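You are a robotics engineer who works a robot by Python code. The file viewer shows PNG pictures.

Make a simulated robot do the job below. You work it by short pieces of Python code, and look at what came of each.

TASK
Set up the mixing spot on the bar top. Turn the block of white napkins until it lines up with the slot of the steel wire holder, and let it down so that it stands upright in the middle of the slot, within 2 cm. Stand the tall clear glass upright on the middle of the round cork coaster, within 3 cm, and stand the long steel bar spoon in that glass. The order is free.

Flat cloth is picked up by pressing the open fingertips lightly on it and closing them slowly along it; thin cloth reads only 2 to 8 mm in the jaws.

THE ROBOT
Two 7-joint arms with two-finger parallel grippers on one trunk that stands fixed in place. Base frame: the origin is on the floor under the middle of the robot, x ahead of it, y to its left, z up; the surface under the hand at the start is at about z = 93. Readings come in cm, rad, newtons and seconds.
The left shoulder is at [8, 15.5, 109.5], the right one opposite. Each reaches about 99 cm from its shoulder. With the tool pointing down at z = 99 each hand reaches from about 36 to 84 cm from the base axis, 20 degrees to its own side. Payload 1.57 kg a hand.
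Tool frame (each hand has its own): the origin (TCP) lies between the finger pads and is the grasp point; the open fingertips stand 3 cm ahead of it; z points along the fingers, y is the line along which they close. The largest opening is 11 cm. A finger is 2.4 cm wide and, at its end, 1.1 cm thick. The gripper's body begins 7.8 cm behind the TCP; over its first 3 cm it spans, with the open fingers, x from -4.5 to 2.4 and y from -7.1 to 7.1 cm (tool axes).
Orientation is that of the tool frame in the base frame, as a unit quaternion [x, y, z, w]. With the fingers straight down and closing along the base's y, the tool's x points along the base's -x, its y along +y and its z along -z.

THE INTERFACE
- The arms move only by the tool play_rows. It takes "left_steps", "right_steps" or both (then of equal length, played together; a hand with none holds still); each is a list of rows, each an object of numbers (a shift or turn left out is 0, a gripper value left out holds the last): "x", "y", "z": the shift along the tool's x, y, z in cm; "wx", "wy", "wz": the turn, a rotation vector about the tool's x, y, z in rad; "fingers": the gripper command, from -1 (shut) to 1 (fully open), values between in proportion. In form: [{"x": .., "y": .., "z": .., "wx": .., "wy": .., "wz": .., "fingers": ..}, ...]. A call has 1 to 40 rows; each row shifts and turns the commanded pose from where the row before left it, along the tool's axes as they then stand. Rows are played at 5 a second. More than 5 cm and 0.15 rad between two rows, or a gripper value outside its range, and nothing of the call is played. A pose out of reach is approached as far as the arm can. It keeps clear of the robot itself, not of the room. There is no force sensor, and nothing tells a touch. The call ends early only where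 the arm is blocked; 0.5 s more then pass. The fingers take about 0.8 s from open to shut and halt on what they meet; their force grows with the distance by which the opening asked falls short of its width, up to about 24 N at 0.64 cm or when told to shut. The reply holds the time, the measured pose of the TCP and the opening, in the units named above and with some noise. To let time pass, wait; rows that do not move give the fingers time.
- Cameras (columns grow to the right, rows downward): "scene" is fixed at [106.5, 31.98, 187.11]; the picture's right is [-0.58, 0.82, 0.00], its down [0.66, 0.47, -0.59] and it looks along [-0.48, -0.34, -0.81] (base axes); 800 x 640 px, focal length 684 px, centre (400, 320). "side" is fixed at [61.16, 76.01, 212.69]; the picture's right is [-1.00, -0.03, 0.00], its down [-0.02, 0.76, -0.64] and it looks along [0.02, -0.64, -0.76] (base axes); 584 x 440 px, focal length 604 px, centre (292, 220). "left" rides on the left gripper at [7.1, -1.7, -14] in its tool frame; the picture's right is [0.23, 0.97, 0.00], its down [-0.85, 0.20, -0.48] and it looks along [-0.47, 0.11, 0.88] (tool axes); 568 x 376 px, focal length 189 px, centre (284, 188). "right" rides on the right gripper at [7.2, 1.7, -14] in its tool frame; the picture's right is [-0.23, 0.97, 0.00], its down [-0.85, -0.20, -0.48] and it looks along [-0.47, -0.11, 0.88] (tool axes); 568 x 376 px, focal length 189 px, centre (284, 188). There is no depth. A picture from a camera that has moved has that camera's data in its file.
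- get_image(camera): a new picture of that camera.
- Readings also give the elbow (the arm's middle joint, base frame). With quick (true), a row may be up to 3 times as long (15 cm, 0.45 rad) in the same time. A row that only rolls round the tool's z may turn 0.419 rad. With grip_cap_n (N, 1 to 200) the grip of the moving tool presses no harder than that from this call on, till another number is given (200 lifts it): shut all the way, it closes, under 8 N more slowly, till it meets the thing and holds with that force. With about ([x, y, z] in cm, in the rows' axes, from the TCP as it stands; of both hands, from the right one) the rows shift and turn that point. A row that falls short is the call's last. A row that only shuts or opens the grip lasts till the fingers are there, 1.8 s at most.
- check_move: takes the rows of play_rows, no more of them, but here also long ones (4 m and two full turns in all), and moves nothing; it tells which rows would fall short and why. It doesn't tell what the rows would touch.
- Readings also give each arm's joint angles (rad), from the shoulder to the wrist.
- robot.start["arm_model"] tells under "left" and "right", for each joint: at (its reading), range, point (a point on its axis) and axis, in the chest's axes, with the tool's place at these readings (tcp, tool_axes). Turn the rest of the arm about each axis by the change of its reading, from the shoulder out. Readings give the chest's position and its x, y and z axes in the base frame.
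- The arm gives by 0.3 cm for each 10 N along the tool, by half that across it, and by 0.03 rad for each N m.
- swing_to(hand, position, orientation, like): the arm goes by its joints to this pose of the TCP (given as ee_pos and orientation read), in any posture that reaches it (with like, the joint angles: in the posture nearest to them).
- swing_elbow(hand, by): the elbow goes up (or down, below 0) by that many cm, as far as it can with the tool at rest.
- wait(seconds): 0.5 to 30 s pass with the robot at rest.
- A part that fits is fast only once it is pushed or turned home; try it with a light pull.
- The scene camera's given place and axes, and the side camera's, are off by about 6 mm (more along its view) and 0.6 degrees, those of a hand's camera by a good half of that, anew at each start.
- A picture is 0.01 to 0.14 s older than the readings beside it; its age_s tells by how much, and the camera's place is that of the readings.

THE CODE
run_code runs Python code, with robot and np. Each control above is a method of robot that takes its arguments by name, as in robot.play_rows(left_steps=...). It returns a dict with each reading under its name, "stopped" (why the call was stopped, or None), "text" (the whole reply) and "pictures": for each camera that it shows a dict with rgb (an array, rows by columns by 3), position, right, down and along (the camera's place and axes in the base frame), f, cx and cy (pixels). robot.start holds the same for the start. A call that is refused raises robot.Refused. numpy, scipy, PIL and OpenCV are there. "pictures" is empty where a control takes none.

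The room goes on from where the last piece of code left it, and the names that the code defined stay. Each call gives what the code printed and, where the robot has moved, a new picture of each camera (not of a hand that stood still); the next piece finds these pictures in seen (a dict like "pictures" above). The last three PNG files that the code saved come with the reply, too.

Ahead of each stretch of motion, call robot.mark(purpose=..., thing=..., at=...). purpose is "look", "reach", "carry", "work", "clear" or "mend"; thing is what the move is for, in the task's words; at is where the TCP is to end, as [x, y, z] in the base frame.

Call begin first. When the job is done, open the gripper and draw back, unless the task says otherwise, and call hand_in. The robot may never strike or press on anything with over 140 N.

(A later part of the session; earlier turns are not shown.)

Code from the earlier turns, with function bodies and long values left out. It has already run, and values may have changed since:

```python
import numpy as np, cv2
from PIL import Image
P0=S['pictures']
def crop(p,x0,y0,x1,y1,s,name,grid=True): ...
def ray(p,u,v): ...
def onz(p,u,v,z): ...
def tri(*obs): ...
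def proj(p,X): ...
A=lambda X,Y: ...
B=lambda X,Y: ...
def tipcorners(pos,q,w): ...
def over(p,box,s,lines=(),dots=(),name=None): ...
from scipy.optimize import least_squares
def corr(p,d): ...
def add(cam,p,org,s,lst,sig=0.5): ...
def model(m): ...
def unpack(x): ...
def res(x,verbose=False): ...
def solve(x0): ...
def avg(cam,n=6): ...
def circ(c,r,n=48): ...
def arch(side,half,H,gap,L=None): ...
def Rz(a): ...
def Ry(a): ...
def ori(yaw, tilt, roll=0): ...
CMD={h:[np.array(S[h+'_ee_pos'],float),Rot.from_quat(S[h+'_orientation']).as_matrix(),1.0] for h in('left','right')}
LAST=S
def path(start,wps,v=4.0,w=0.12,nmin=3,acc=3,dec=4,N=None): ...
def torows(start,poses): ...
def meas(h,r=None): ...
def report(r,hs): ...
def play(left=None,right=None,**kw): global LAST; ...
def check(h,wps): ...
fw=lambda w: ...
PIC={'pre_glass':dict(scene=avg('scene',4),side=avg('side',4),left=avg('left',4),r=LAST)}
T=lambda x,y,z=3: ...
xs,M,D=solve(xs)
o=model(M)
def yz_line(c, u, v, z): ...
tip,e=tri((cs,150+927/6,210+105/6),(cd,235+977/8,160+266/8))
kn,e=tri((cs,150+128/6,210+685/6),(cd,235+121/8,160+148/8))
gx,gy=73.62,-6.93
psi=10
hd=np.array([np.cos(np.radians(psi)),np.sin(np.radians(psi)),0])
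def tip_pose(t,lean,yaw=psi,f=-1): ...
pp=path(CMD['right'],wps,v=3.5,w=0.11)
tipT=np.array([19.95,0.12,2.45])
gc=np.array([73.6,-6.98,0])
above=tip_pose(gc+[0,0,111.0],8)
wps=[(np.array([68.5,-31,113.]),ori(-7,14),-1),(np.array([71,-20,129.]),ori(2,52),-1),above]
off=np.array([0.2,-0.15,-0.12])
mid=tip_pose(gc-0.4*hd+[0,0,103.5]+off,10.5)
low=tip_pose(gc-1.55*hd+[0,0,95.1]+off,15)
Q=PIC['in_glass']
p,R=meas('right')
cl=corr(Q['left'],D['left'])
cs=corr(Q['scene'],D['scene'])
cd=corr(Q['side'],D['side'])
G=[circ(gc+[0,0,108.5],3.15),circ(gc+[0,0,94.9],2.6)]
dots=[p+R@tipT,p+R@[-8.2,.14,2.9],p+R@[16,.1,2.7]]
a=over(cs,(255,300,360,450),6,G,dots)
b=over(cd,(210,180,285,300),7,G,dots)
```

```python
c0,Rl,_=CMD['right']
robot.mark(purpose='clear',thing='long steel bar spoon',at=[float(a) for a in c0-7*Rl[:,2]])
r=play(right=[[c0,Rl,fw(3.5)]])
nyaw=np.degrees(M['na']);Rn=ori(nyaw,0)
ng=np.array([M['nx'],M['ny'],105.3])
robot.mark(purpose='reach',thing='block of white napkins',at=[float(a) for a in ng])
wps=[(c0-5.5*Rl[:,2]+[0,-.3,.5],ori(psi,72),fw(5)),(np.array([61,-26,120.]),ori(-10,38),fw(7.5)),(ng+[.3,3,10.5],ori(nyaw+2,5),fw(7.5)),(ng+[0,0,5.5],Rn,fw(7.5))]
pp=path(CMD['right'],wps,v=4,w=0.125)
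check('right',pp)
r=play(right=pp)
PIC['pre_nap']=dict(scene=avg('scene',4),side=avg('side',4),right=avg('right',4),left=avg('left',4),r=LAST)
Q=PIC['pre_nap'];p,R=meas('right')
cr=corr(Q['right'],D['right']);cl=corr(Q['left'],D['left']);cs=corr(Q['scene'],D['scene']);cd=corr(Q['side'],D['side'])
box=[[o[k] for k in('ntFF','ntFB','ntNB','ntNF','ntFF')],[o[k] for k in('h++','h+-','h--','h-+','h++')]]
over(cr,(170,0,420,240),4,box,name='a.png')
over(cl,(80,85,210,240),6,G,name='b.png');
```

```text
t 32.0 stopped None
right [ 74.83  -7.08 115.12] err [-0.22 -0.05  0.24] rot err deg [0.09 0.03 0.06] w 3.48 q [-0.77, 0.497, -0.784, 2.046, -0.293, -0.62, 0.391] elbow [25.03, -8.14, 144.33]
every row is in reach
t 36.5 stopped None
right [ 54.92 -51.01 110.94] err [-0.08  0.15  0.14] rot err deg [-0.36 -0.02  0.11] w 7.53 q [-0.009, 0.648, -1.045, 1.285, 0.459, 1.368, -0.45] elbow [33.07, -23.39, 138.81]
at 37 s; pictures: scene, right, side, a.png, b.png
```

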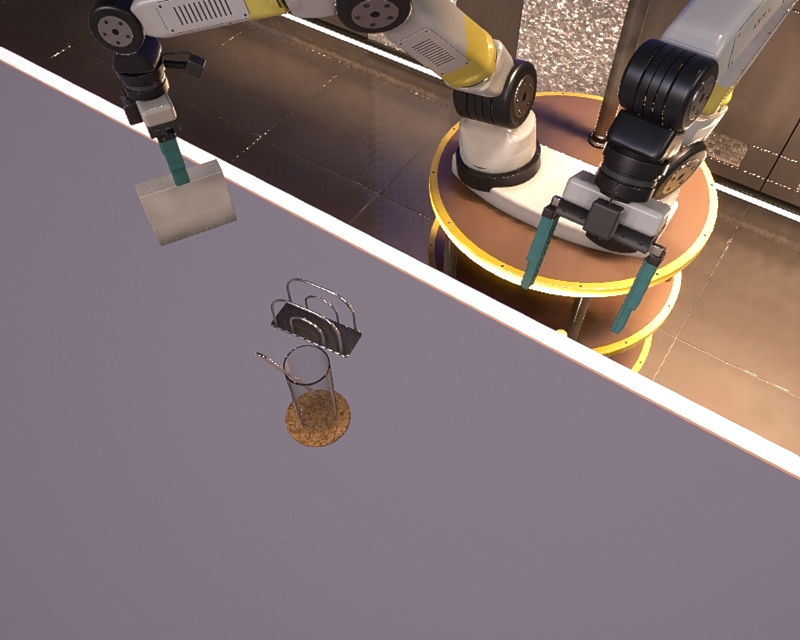

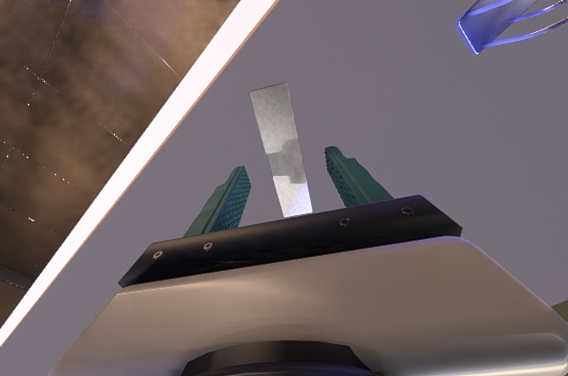

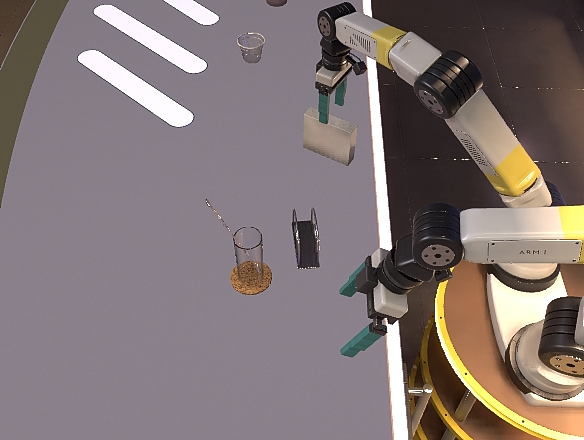

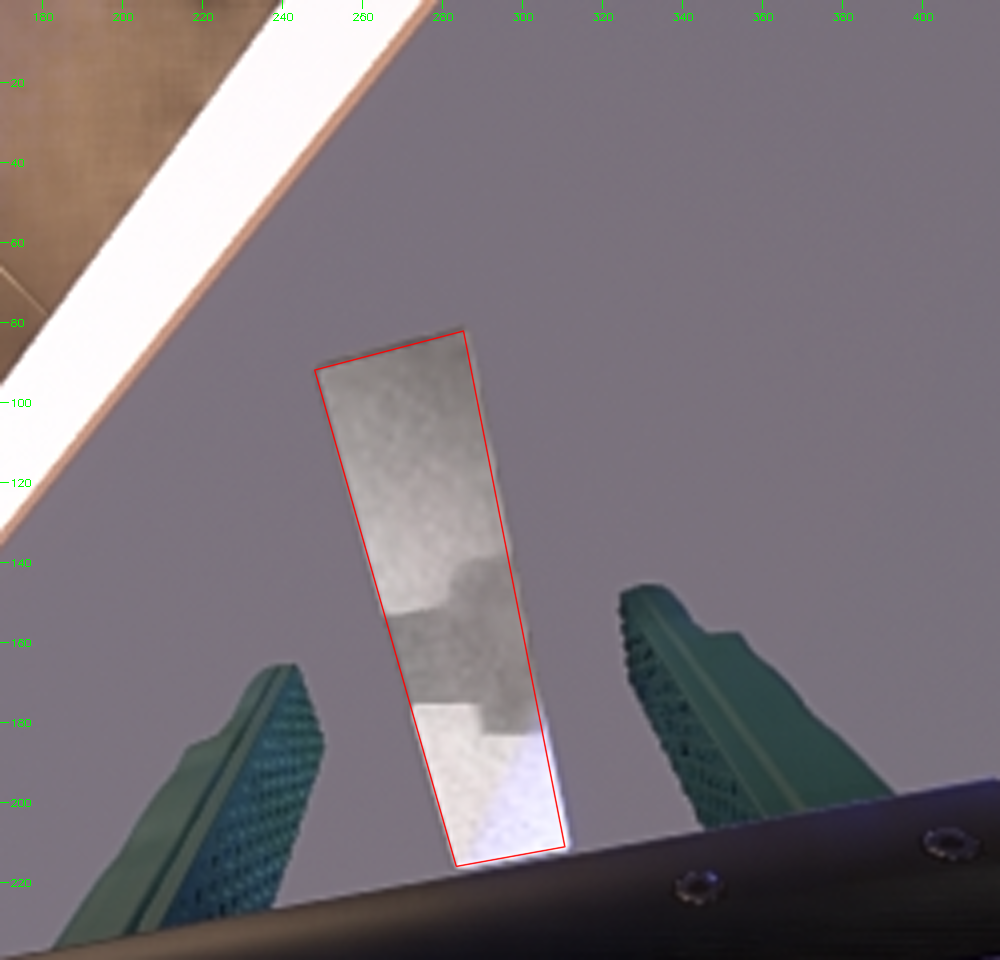

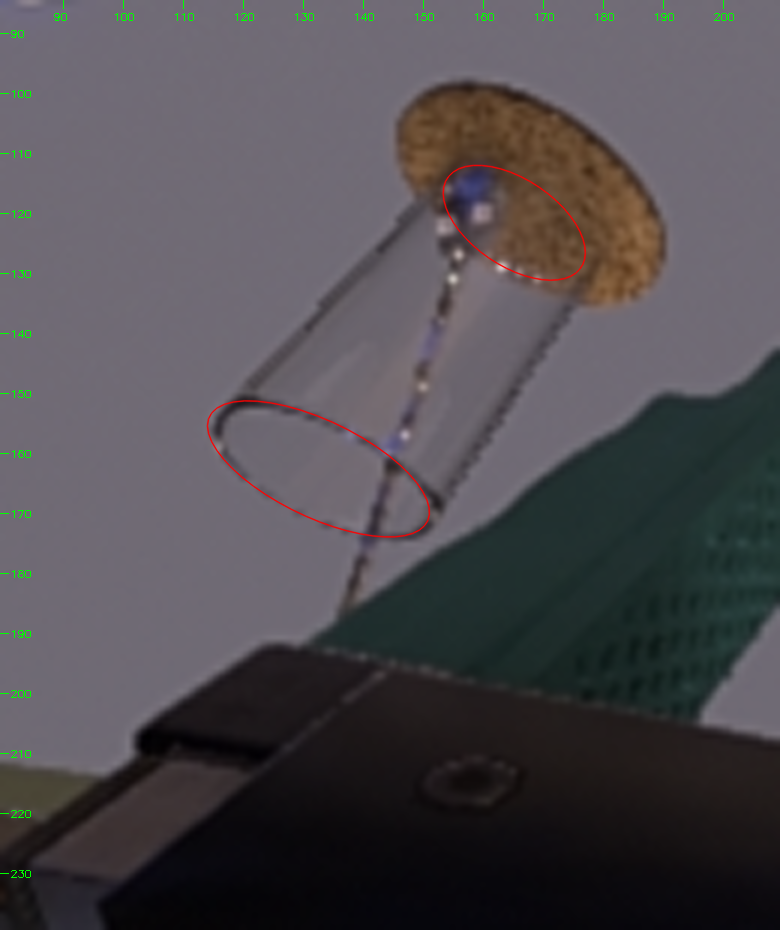

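```python
add('right',Q['right'],(170,0),4,[('ntNB',314,368),('ntNF',465,328),('ntFF',569,849),('ntFB',456,869)],0.6)
xs,M,D=solve(xs);o=model(M)
cl=corr(PIC['park']['left'],D['left']);cs=corr(scA0:=P0['scene'],D['scene']);cd=corr(P0['side'],D['side']);cr=corr(PIC['pre_spoon']['right'],D['right']);cr2=corr(PIC['at_spoon']['right'],D['right']);cr0=corr(P0['right'],D['right'])
hu=np.array([np.cos(M['ha']),np.sin(M['ha']),0]);hv=np.array([hu[1],-hu[0],0]);hc=np.array([M['hx'],M['hy'],93.05])
def wire(side,half,H,gap,n,dv=0,da=0,du=0):
    t=np.linspace(0,np.pi,400);u=Rz(da)@hu;v=Rz(da)@hv
    a=np.sign(np.cos(t))*np.abs(np.cos(t))**(2/n)*half;b=np.abs(np.sin(t))**(2/n)*H
    return hc+(side*gap/2+dv)*v+np.outer(a+du,u)+np.outer(b,[0,0,1])
WP=[(cs,(120,140),4,-1,[(680,635),(672,590),(705,557),(780,579),(850,610),(915,660),(936,705),(942,755)]),
    (cs,(120,140),4,1,[(624,730),(609,675),(640,639),(700,657),(780,692),(850,738),(879,790),(887,845)]),
    (cl,(0,0),5,-1,[(200,138),(100,170),(57,195),(110,231),(200,244),(310,255),(410,242),(500,212),(560,184)]),
    (cl,(0,0),5,1,[(315,292),(240,330),(206,365),(260,402),(340,412),(425,420),(505,407),(590,374),(640,340)]),
    (cr,(0,0),3,1,[(1100,267),(1160,267),(1250,240),(1350,203),(1450,158),(1550,105),(1680,30)]),
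    (cd,(220,90),5,1,[(372,598),(367,640),(385,725)]),(cd,(220,90),5,-1,[(466,592),(459,640),(497,790),(485,715)]),
    (cr0,(170,120),5,1,[(679,330),(700,357),(745,362),(800,348),(873,317),(902,280)])]
def wres(x):
    r=[]
    for c,org,s,side,pts_ in WP:
        uv=proj(c,wire(side,*x))
        for X,Y in pts_:
            q=np.array([org[0]+X/s,org[1]+Y/s]);d=uv[1:]-uv[:-1];t=np.clip(((q-uv[:-1])*d).sum(1)/((d*d).sum(1)+1e-9),0,1)
            r.append(np.linalg.norm(uv[:-1]+t[:,None]*d-q,axis=1).min())
    return np.array(r)
s_=least_squares(wres,[6.7,8.6,4.7,3.5,0,0,0],loss='soft_l1');wx=s_.x;print(np.round(wx,3).tolist(),wres(wx))
W=[wire(s,*wx) for s in(1,-1)]
over(cl,(0,0,160,100),7,W,name='a.png');over(cs,(260,265,380,370),7,W,name='b.png');over(cr,(320,0,568,110),4,W,name='c.png');
```

```text
scene [ 42.91  17.45 132.99] [-1.12 -0.4 ]
side [ 44.62 -18.82 128.22] [-0.85 -0.13]
scene ntFB [-0.03 -0.9 ]
scene tip [-0.38 -0.8 ]
scene h-+ [-0.95  0.82]
scene h+- [ 0.98 -0.12]
right knob [0.15 1.04]
left tip [1.5  0.13]
left knob [-1.18 -0.65]
right [ 65.96 -34.74  97.59] [ 1.23 -0.44]
right [ 66.57 -31.05  97.58] [-3.02  1.18]
{'zt': (np.float64(92.951), np.float64(0.13)), 'nx': (np.float64(55.016), np.float64(0.07)), 'ny': (np.float64(-51.142), np.float64(0.1)), 'na': (np.float64(-0.512), np.float64(0.0)), 'nL': (np.float64(14.543), np.float64(0.06)), 'nW': (np.float64(3.531), np.float64(0.05)), 'nH': (np.float64(12.292), np.float64(0.07)), 'hx': (np.float64(60.844), np.float64(0.07)), 'hy': (np.float64(-17.681), np.float64(0.09)), 'ha': (np.float64(1.709), np.float64(0.0)), 'hL': (np.float64(14.895), np.float64(0.1)), 'hW': (np.float64(5.387), np.float64(0.07)), 'hz': (np.float64(0.232), np.float64(0.09)), 'kx': (np.float64(75.58), np.float64(0.09)), 'ky': (np.float64(-34.445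), np.float64(0.13)), 'kz': (np.float64(0.166), np.float64(0.13)), 'tx': (np.float64(47.818), np.float64(0.1)), 'ty': (np.float64(-29.953), np.float64(0.14)), 'tz': (np.float64(0.608), np.float64(0.22)), 'ex': (np.float64(51.659), np.float64(0.1)), 'ey': (np.float64(-30.562), np.float64(0.14)), 'ez': (np.float64(0.328), np.float64(0.16)), 'cx': (np.float64(73.598), np.float64(0.1)), 'cy': (np.float64(-7.042), np.float64(0.12)), 'gx': (np.float64(83.605), np.float64(0.14)), 'gy': (np.float64(25.187), np.float64(0.11)), 'gH': (np.float64(14.716), np.float64(0.25))}
scene [ 0.05 -0.02  0.06] [-0.1  -0.17  0.79]
side [ 0.15 -0.37  0.33] [ 0.09 -0.07 -0.27]
left [-0.01  0.21  0.88] [-0.28  0.1  -0.11]
right [-0.08  0.08  0.17] [ 0.07 -0.06 -0.24]
[6.387, 8.984, 4.701, 3.682, -0.052, -0.002, -0.028] [0.1  0.36 0.06 0.14 0.14 0.17 0.15 0.5  0.23 0.66 0.2  0.01 0.22 0.42 0.4  0.41 0.7  0.24 0.1  0.2  0.03 0.44 0.13 0.32 0.23 0.04 0.36 0.64 0.33
 0.26 0.56 0.01 0.52 0.34 0.25 0.75 1.03 0.59 0.22 0.21 0.89 0.09 0.31 1.16 0.21 0.25 0.64 0.91 0.04 0.05 0.57 0.8  0.09 0.34]
at 37 s; pictures: a.png, b.png, c.png
```

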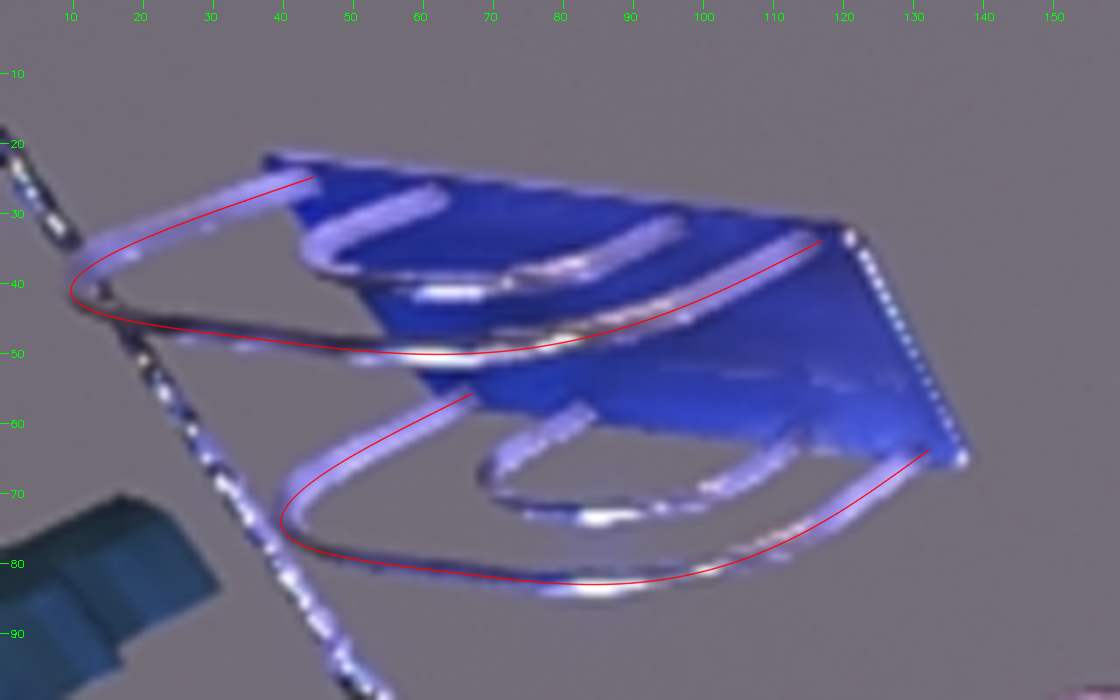

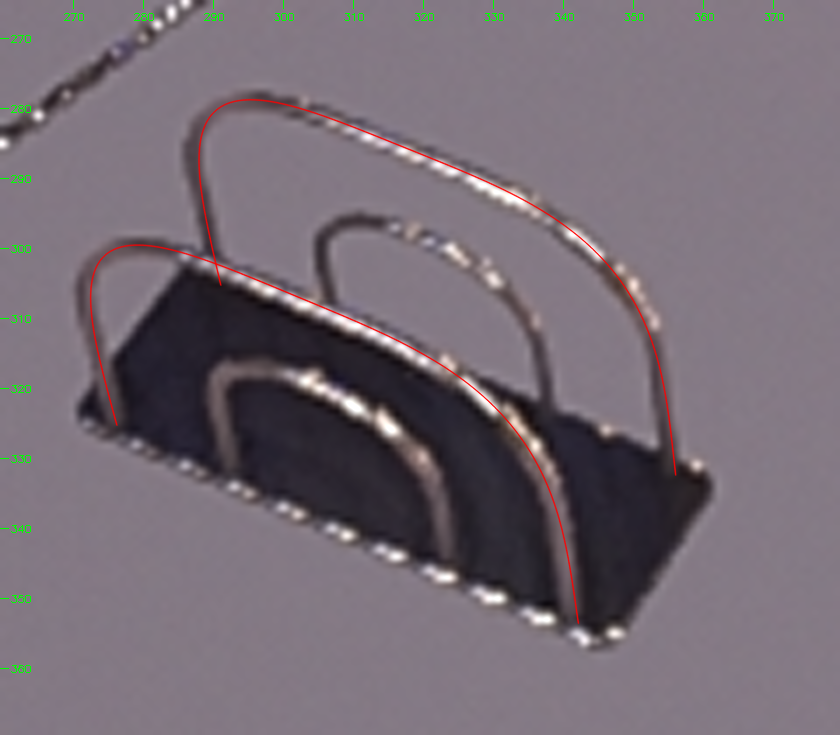

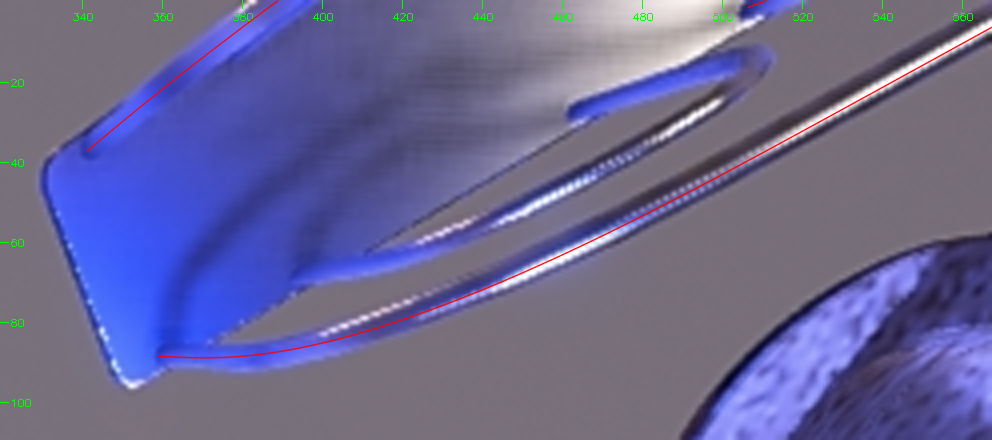

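```python
ng=np.array([55.07,-51.24,105.62]);Rn=ori(np.degrees(M['na']),0)
robot.mark(purpose='reach',thing='block of white napkins',at=[float(a) for a in ng])
r=play(right=path(CMD['right'],[(ng,Rn,fw(6.0))],v=2,acc=1.5,dec=2.5))
r=play(right=[[ng,Rn,-1]],grip_cap_n=16)
PIC['grip_nap']=dict(scene=avg('scene',4),side=avg('side',4),right=avg('right',4),r=LAST)
Q=PIC['grip_nap']
box=[[o[k] for k in('ntFF','ntFB','ntNB','ntNF','ntFF','nbFF','nbNF','ntNF')]]
over(corr(Q['right'],D['right']),(170,0,420,240),4,box,name='a.png')
a=over(corr(Q['scene'],D['scene']),(125,140,245,255),6,box);b=over(corr(Q['side'],D['side']),(295,95,365,172),9,box)
Image.fromarray(np.hstack([a,b[:690]])).save('b.png')
```

```text
t 38.0 stopped None
right [ 54.92 -51.24 105.7 ] err [-0.15  0.    0.08] rot err deg [-0.08  0.14 -0.13] w 6.04 q [0.002, 0.695, -1.028, 1.37, 0.501, 1.264, -0.485] elbow [34.66, -23.39, 137.25]
t 39.7 stopped None
right [ 54.87 -51.25 105.73] err [-0.2  -0.01  0.11] rot err deg [-0.03 -0.11 -0.02] w 3.27 q [0.002, 0.689, -1.026, 1.375, 0.503, 1.258, -0.489] elbow [34.41, -23.81, 137.62]
at 40 s; pictures: scene, right, side, a.png, b.png
```

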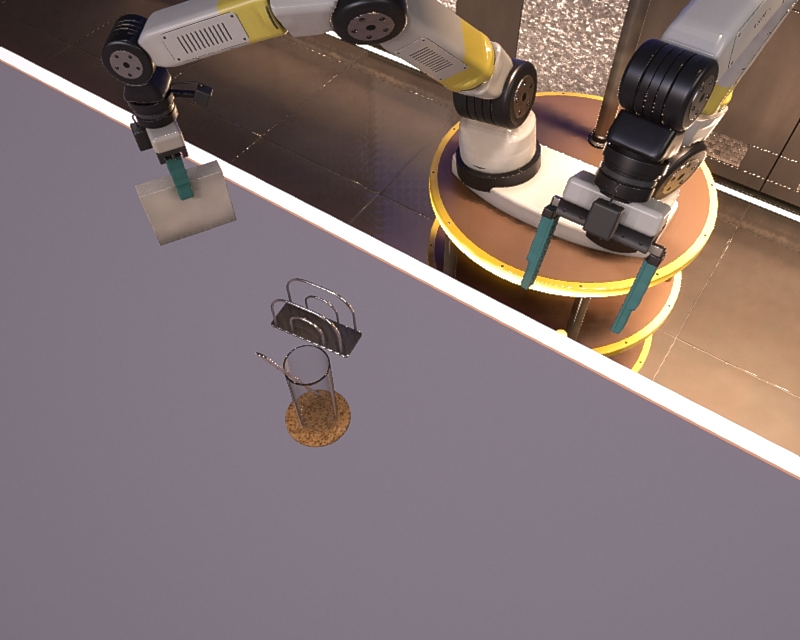

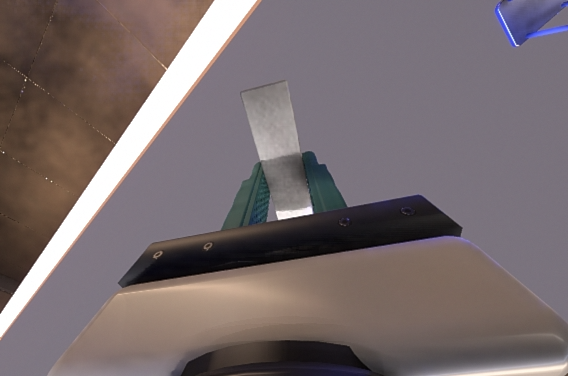

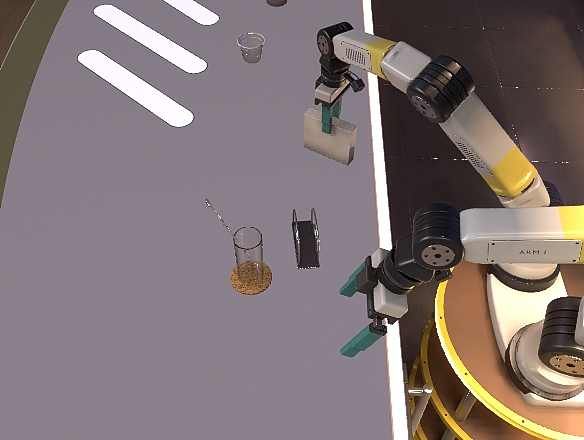

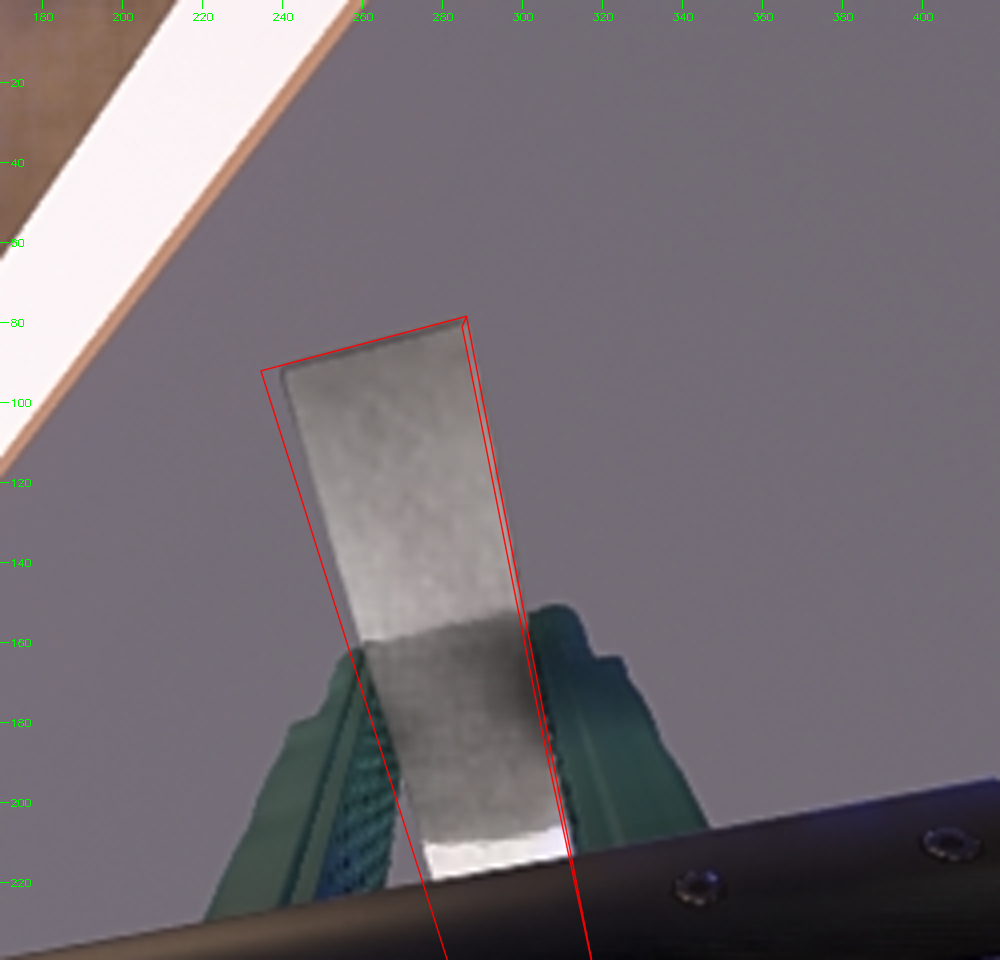

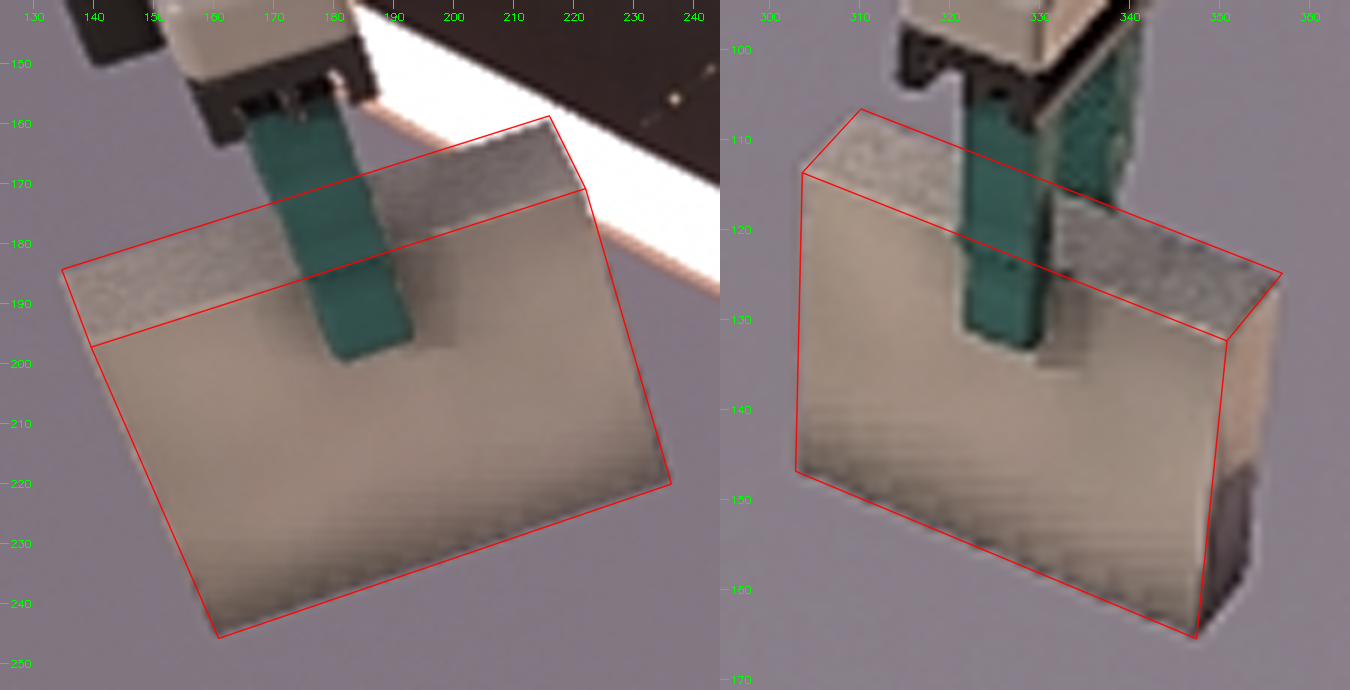

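```python
hyaw=np.degrees(M['ha']+wx[5])-180;Rh=ori(hyaw,0)
hp=hc+wx[4]*hv;print(hyaw,hp)
offn=np.array([0.12,-0.08,0])
tp=np.array([hp[0],hp[1],106.05])+offn
robot.mark(purpose='carry',thing='block of white napkins',at=[float(a) for a in tp])
wps=[(ng+[0.2,1,5],ori(np.degrees(M['na'])-3,0),-1),(np.array([57.5,-38,117.3]),ori(-52,0),-1),(tp+[-0.4,-4,11.3],ori(hyaw+3,0),-1),(tp+[0,0,10.0],Rh,-1)]
pp=path(CMD['right'],wps,v=3.5,w=0.11)
check('right',pp+[(tp,Rh,-1)])
r=play(right=pp)
PIC['over_h']=dict(scene=avg('scene',4),side=avg('side',4),right=avg('right',4),left=avg('left',4),r=LAST)
Q=PIC['over_h'];p,R=meas('right')
def blk(p,R,W=3.45,dx=0,dy=0):
    c=lambda a,b,z:p+R@np.array([a*7.27+dx,b*W/2+dy,z])
    zt_,zb=0.45,12.7
    return [[c(1,1,z),c(1,-1,z),c(-1,-1,z),c(-1,1,z),c(1,1,z)] for z in(zt_,zb)]+[[c(a,b,zt_),c(a,b,zb)] for a in(1,-1) for b in(1,-1)]
cr=corr(Q['right'],D['right']);cl=corr(Q['left'],D['left']);cs=corr(Q['scene'],D['scene']);cd=corr(Q['side'],D['side'])
L=blk(p,R)+W
over(cr,(190,40,370,230),5,L,name='a.png')
a=over(cs,(240,200,380,370),5,L);b=over(cd,(275,170,340,276),8,L)
Image.fromarray(np.hstack([a[:848],b])).save('b.png')
over(cl,(0,0,200,160),6,L,name='c.png');
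```

```text
-82.18517739754829 [ 60.79 -17.69  93.05]
every row is in reach
t 44.2 stopped None
right [ 60.76 -17.51 116.07] err [-0.15  0.26  0.02] rot err deg [-0.06 -0.25  0.21] w 3.25 q [-0.846, 0.735, -1.398, 1.438, 0.583, 1.471, 0.93] elbow [28.27, -2.75, 140.79]
at 44 s; pictures: scene, right, side, a.png, b.png, c.png
```

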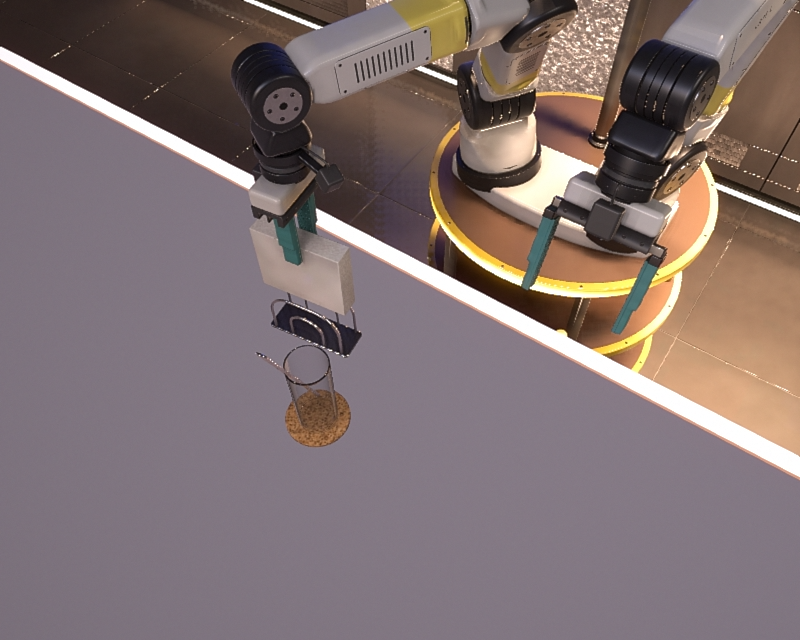

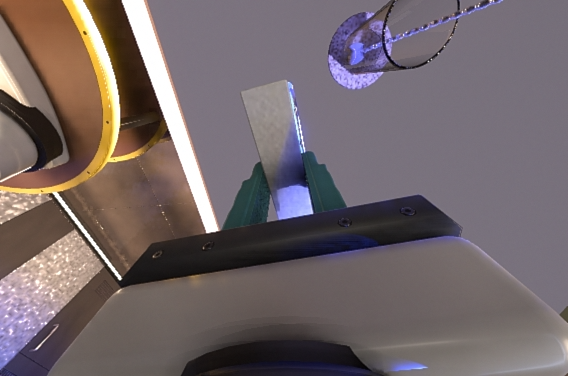

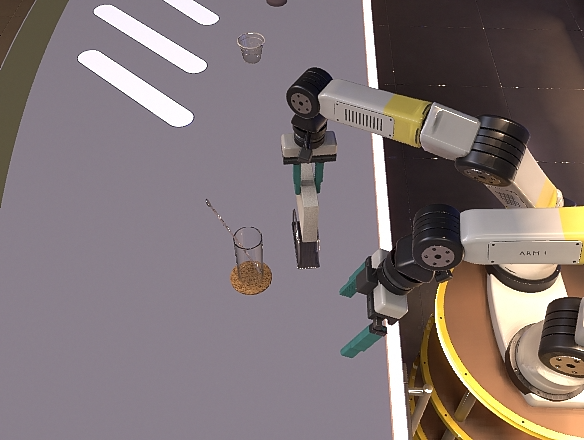

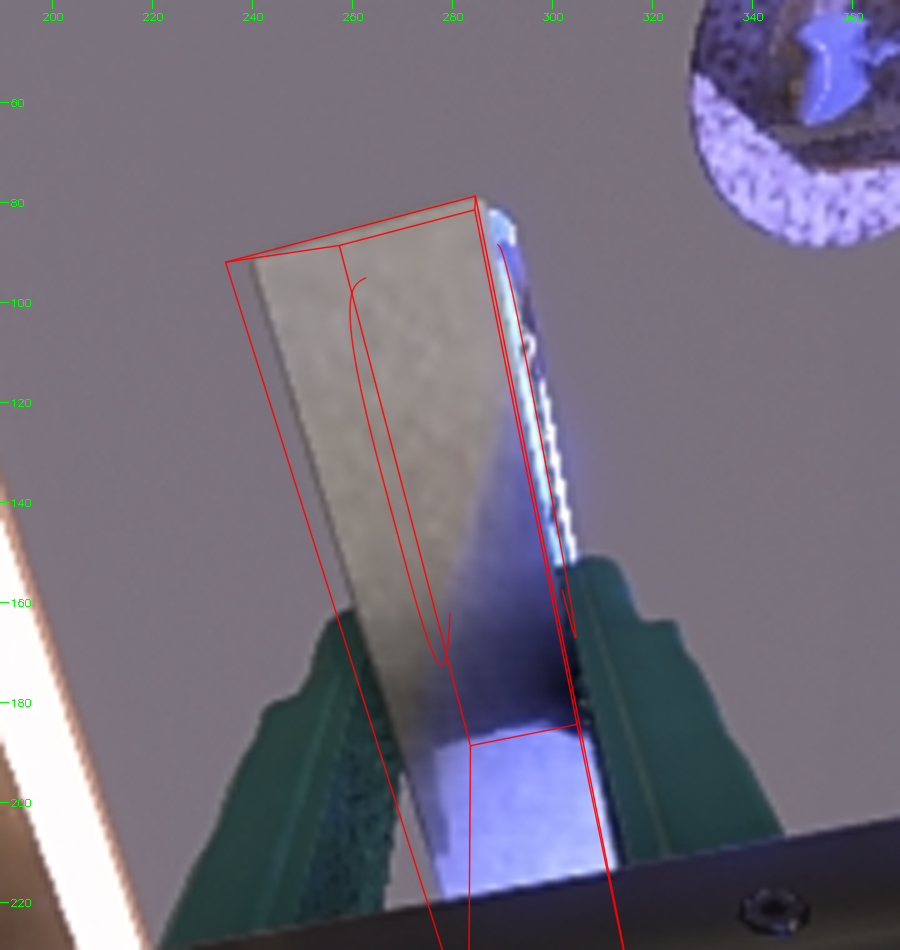

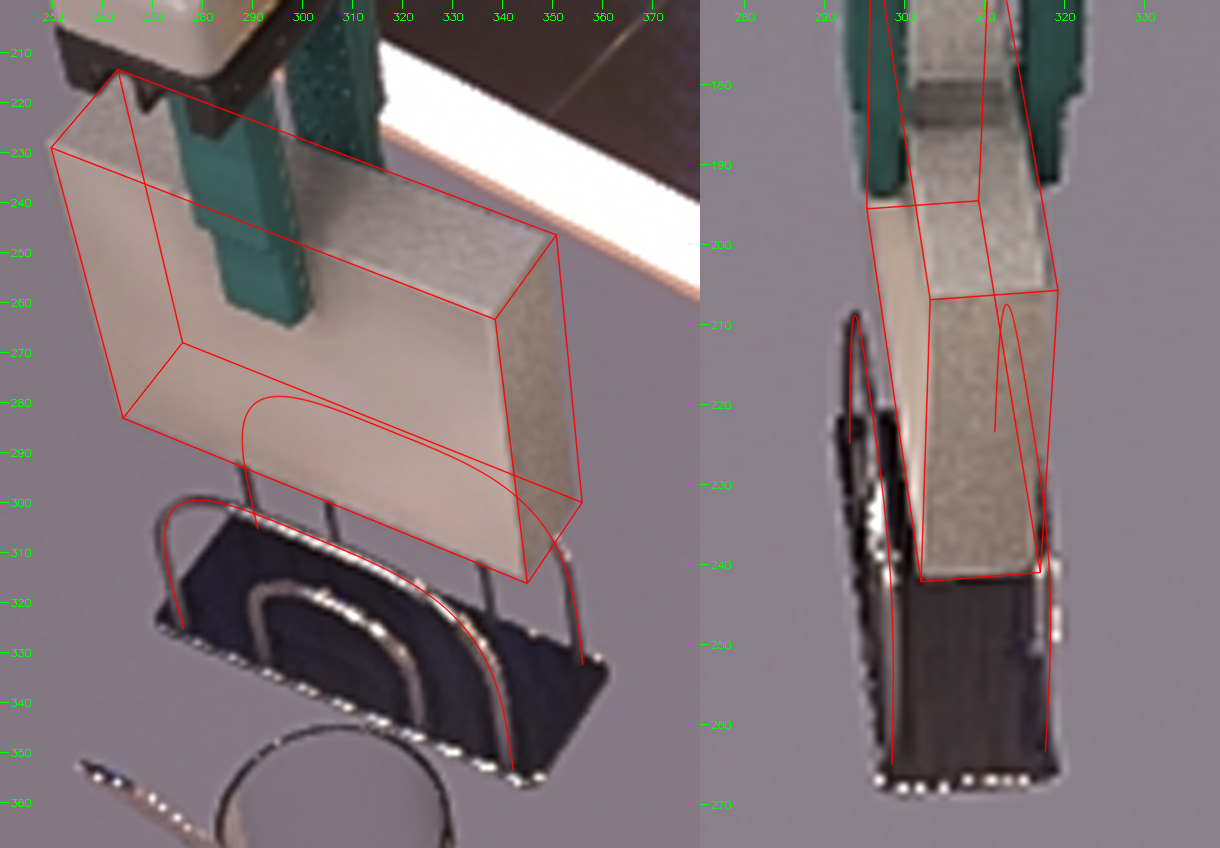

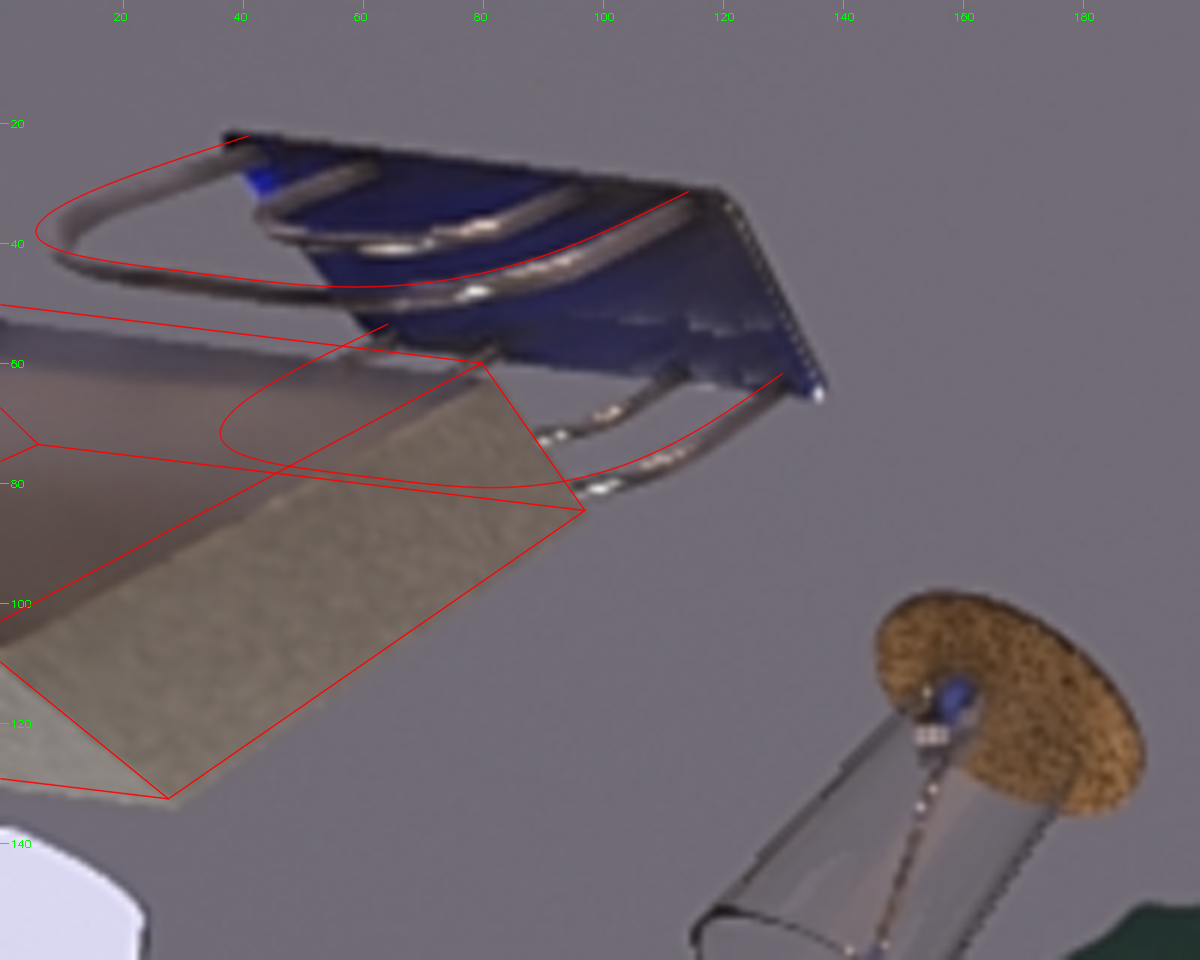

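```python
tp2=np.array([tp[0]-0.08,tp[1]-0.14,105.88])
robot.mark(purpose='carry',thing='block of white napkins',at=[float(a) for a in tp2])
r=play(right=path(CMD['right'],[(tp2+[0,0,9.4],Rh,-1),(tp2,Rh,-1)],v=1.5,acc=3,dec=4))
PIC['in_h']=dict(scene=avg('scene',4),side=avg('side',4),right=avg('right',4),left=avg('left',4),r=LAST)
Q=PIC['in_h'];p,R=meas('right')
cr=corr(Q['right'],D['right']);cl=corr(Q['left'],D['left']);cs=corr(Q['scene'],D['scene']);cd=corr(Q['side'],D['side'])
L=blk(p,R,3.35)+W
a=over(cs,(250,240,380,370),6,W);b=over(cd,(275,185,340,282),8,W)
Image.fromarray(np.hstack([a[:776],b])).save('b.png')
crop(Q['left'],0,0,170,120,7,'c.png');
```

```text
t 46.9 stopped None
right [ 60.7  -17.81 106.21] err [-0.13  0.1   0.33] rot err deg [-0.08 -0.09  0.21] w 3.25 q [-0.817, 0.812, -1.316, 1.628, 0.668, 1.253, 0.85] elbow [30.76, -1.04, 138.5]
at 47 s; pictures: scene, right, side, b.png, c.png
```

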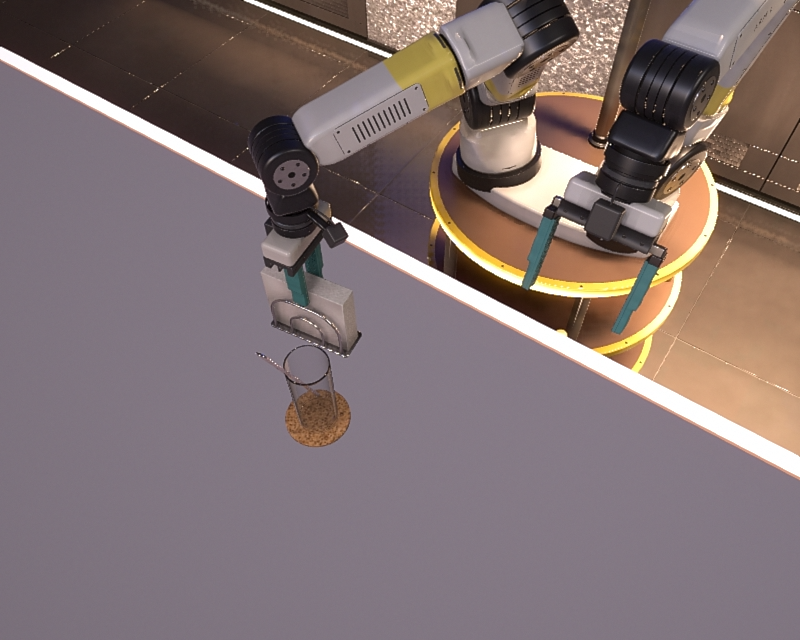

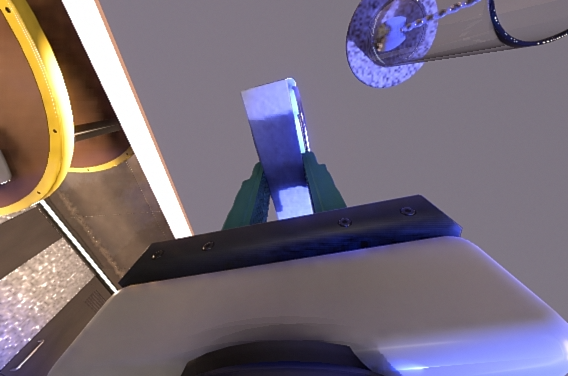

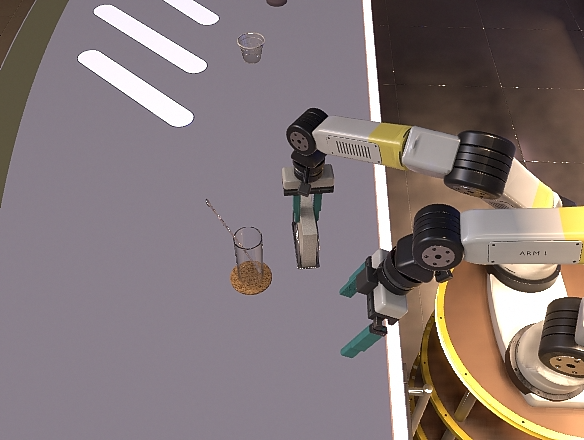

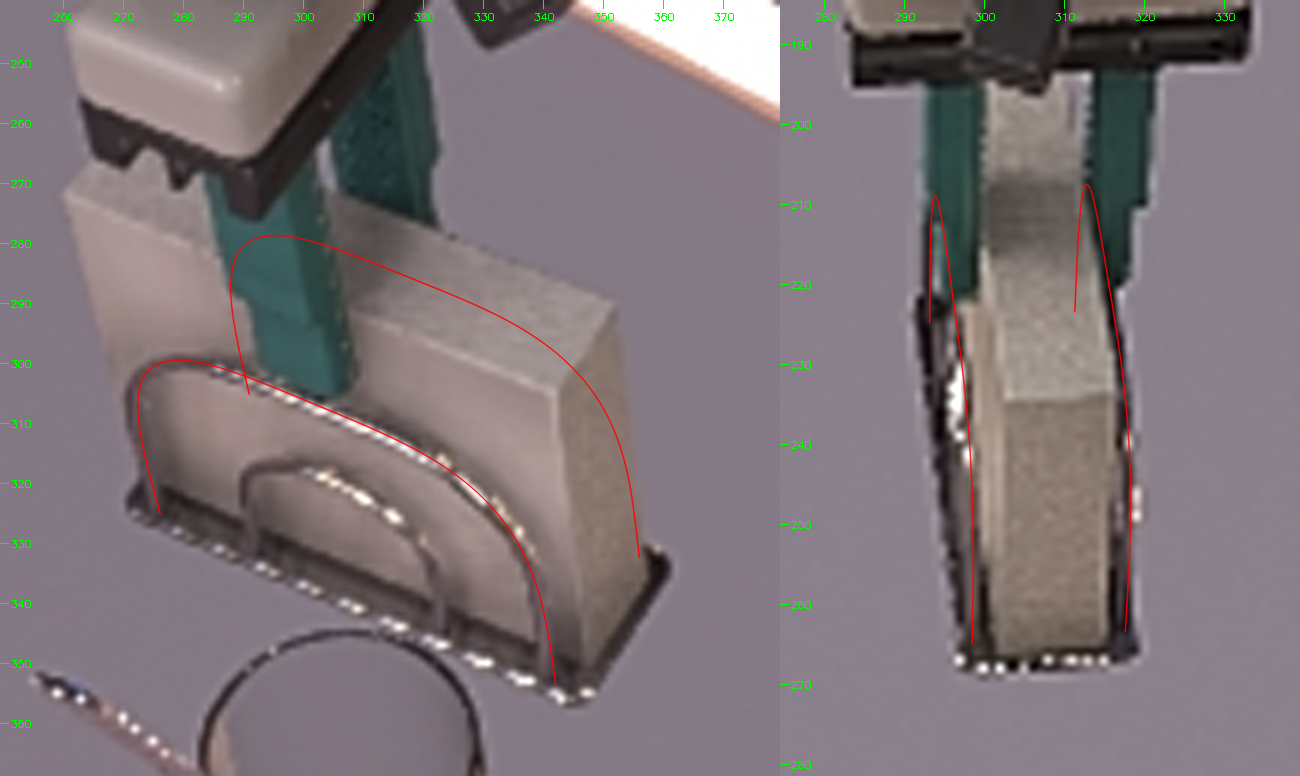

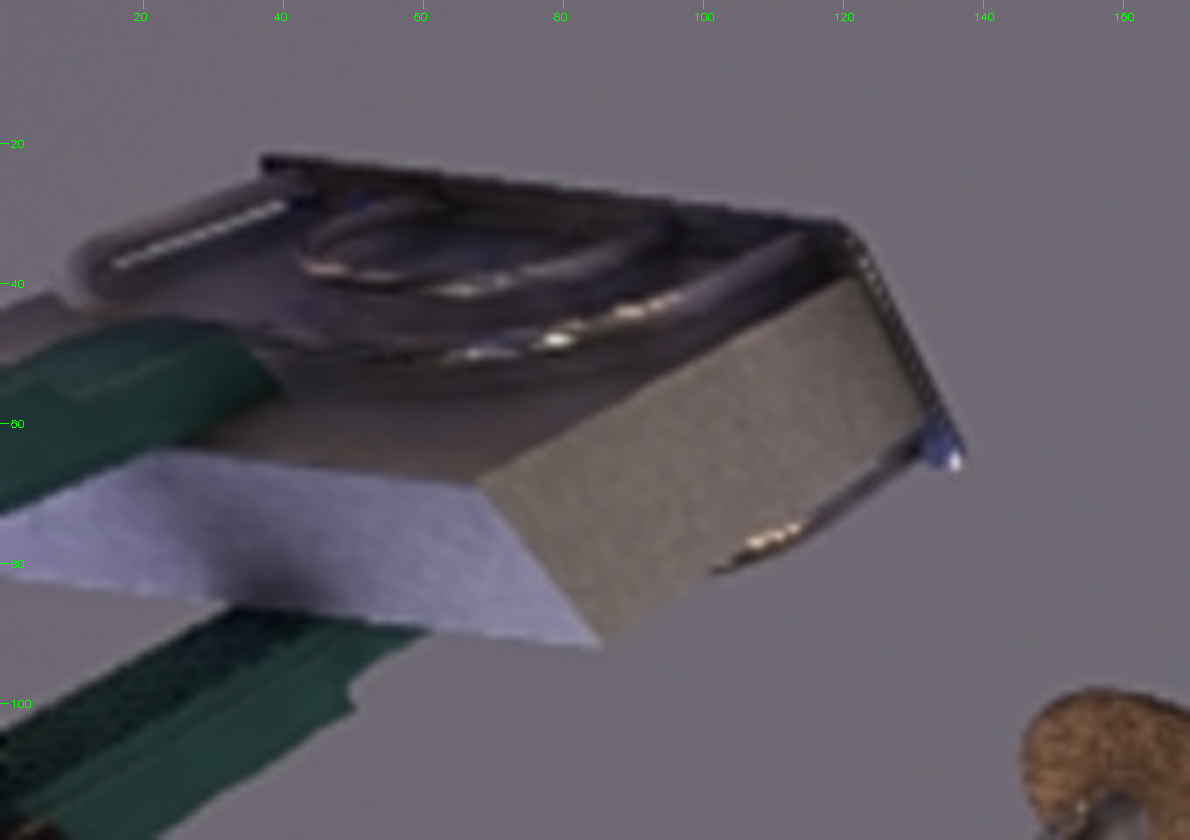

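```python
end=np.array([50,-28,122.])
robot.mark(purpose='clear',thing='block of white napkins',at=[float(a) for a in end])
r=play(right=[[tp2,Rh,fw(7)]])
r=play(right=path(CMD['right'],[(tp2+[0,0,5.5],Rh,fw(8)),(tp2+[-2,-2,11],ori(hyaw+8,0),1),(end,ori(hyaw+30,0),1)],v=3.5))
F=dict(scene=avg('scene',4),side=avg('side',4),right=avg('right',4),left=avg('left',4))
cs=corr(F['scene'],D['scene']);cd=corr(F['side'],D['side'])
ideal=blk(np.array([hp[0],hp[1],106.15]),Rh,3.35)
G=[circ([M['cx'],M['cy'],93.5],5),circ([M['cx'],M['cy'],108.5],3.15)]
a=over(cs,(245,250,380,455),4,ideal[:1]+G);b=over(cd,(195,180,335,300),6,ideal[:1]+G)
Image.fromarray(np.hstack([a,np.pad(b,((0,100),(0,0),(0,0)))])).save('a.png')
crop(F['left'],0,0,220,220,4,'b.png')
d=np.abs(F['side']['rgb'].astype(int)-P0['side']['rgb']).max(2);e=np.abs(F['scene']['rgb'].astype(int)-P0['scene']['rgb']).max(2)
Image.fromarray(np.hstack([np.clip(e*3,0,255),np.pad(np.clip(d*3,0,255),((0,200),(0,0)))]).astype(np.uint8)).save('c.png')
```

```text
t 47.6 stopped None
right [ 60.8 -17.8 105.9] err [-0.03  0.11  0.02] rot err deg [0.   0.   0.21] w 6.96 q [-0.817, 0.813, -1.314, 1.628, 0.668, 1.253, 0.85] elbow [30.78, -1.28, 138.29]
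t 50.2 stopped None
right [ 49.96 -28.1  122.28] err [-0.04 -0.1   0.28] rot err deg [-0.05  0.15 -0.13] w 10.98 q [-1.007, 0.382, -1.539, 1.6, 0.244, 1.45, 0.377] elbow [19.19, -10.97, 147.19]
at 50 s; pictures: scene, right, side, a.png, b.png, c.png
```

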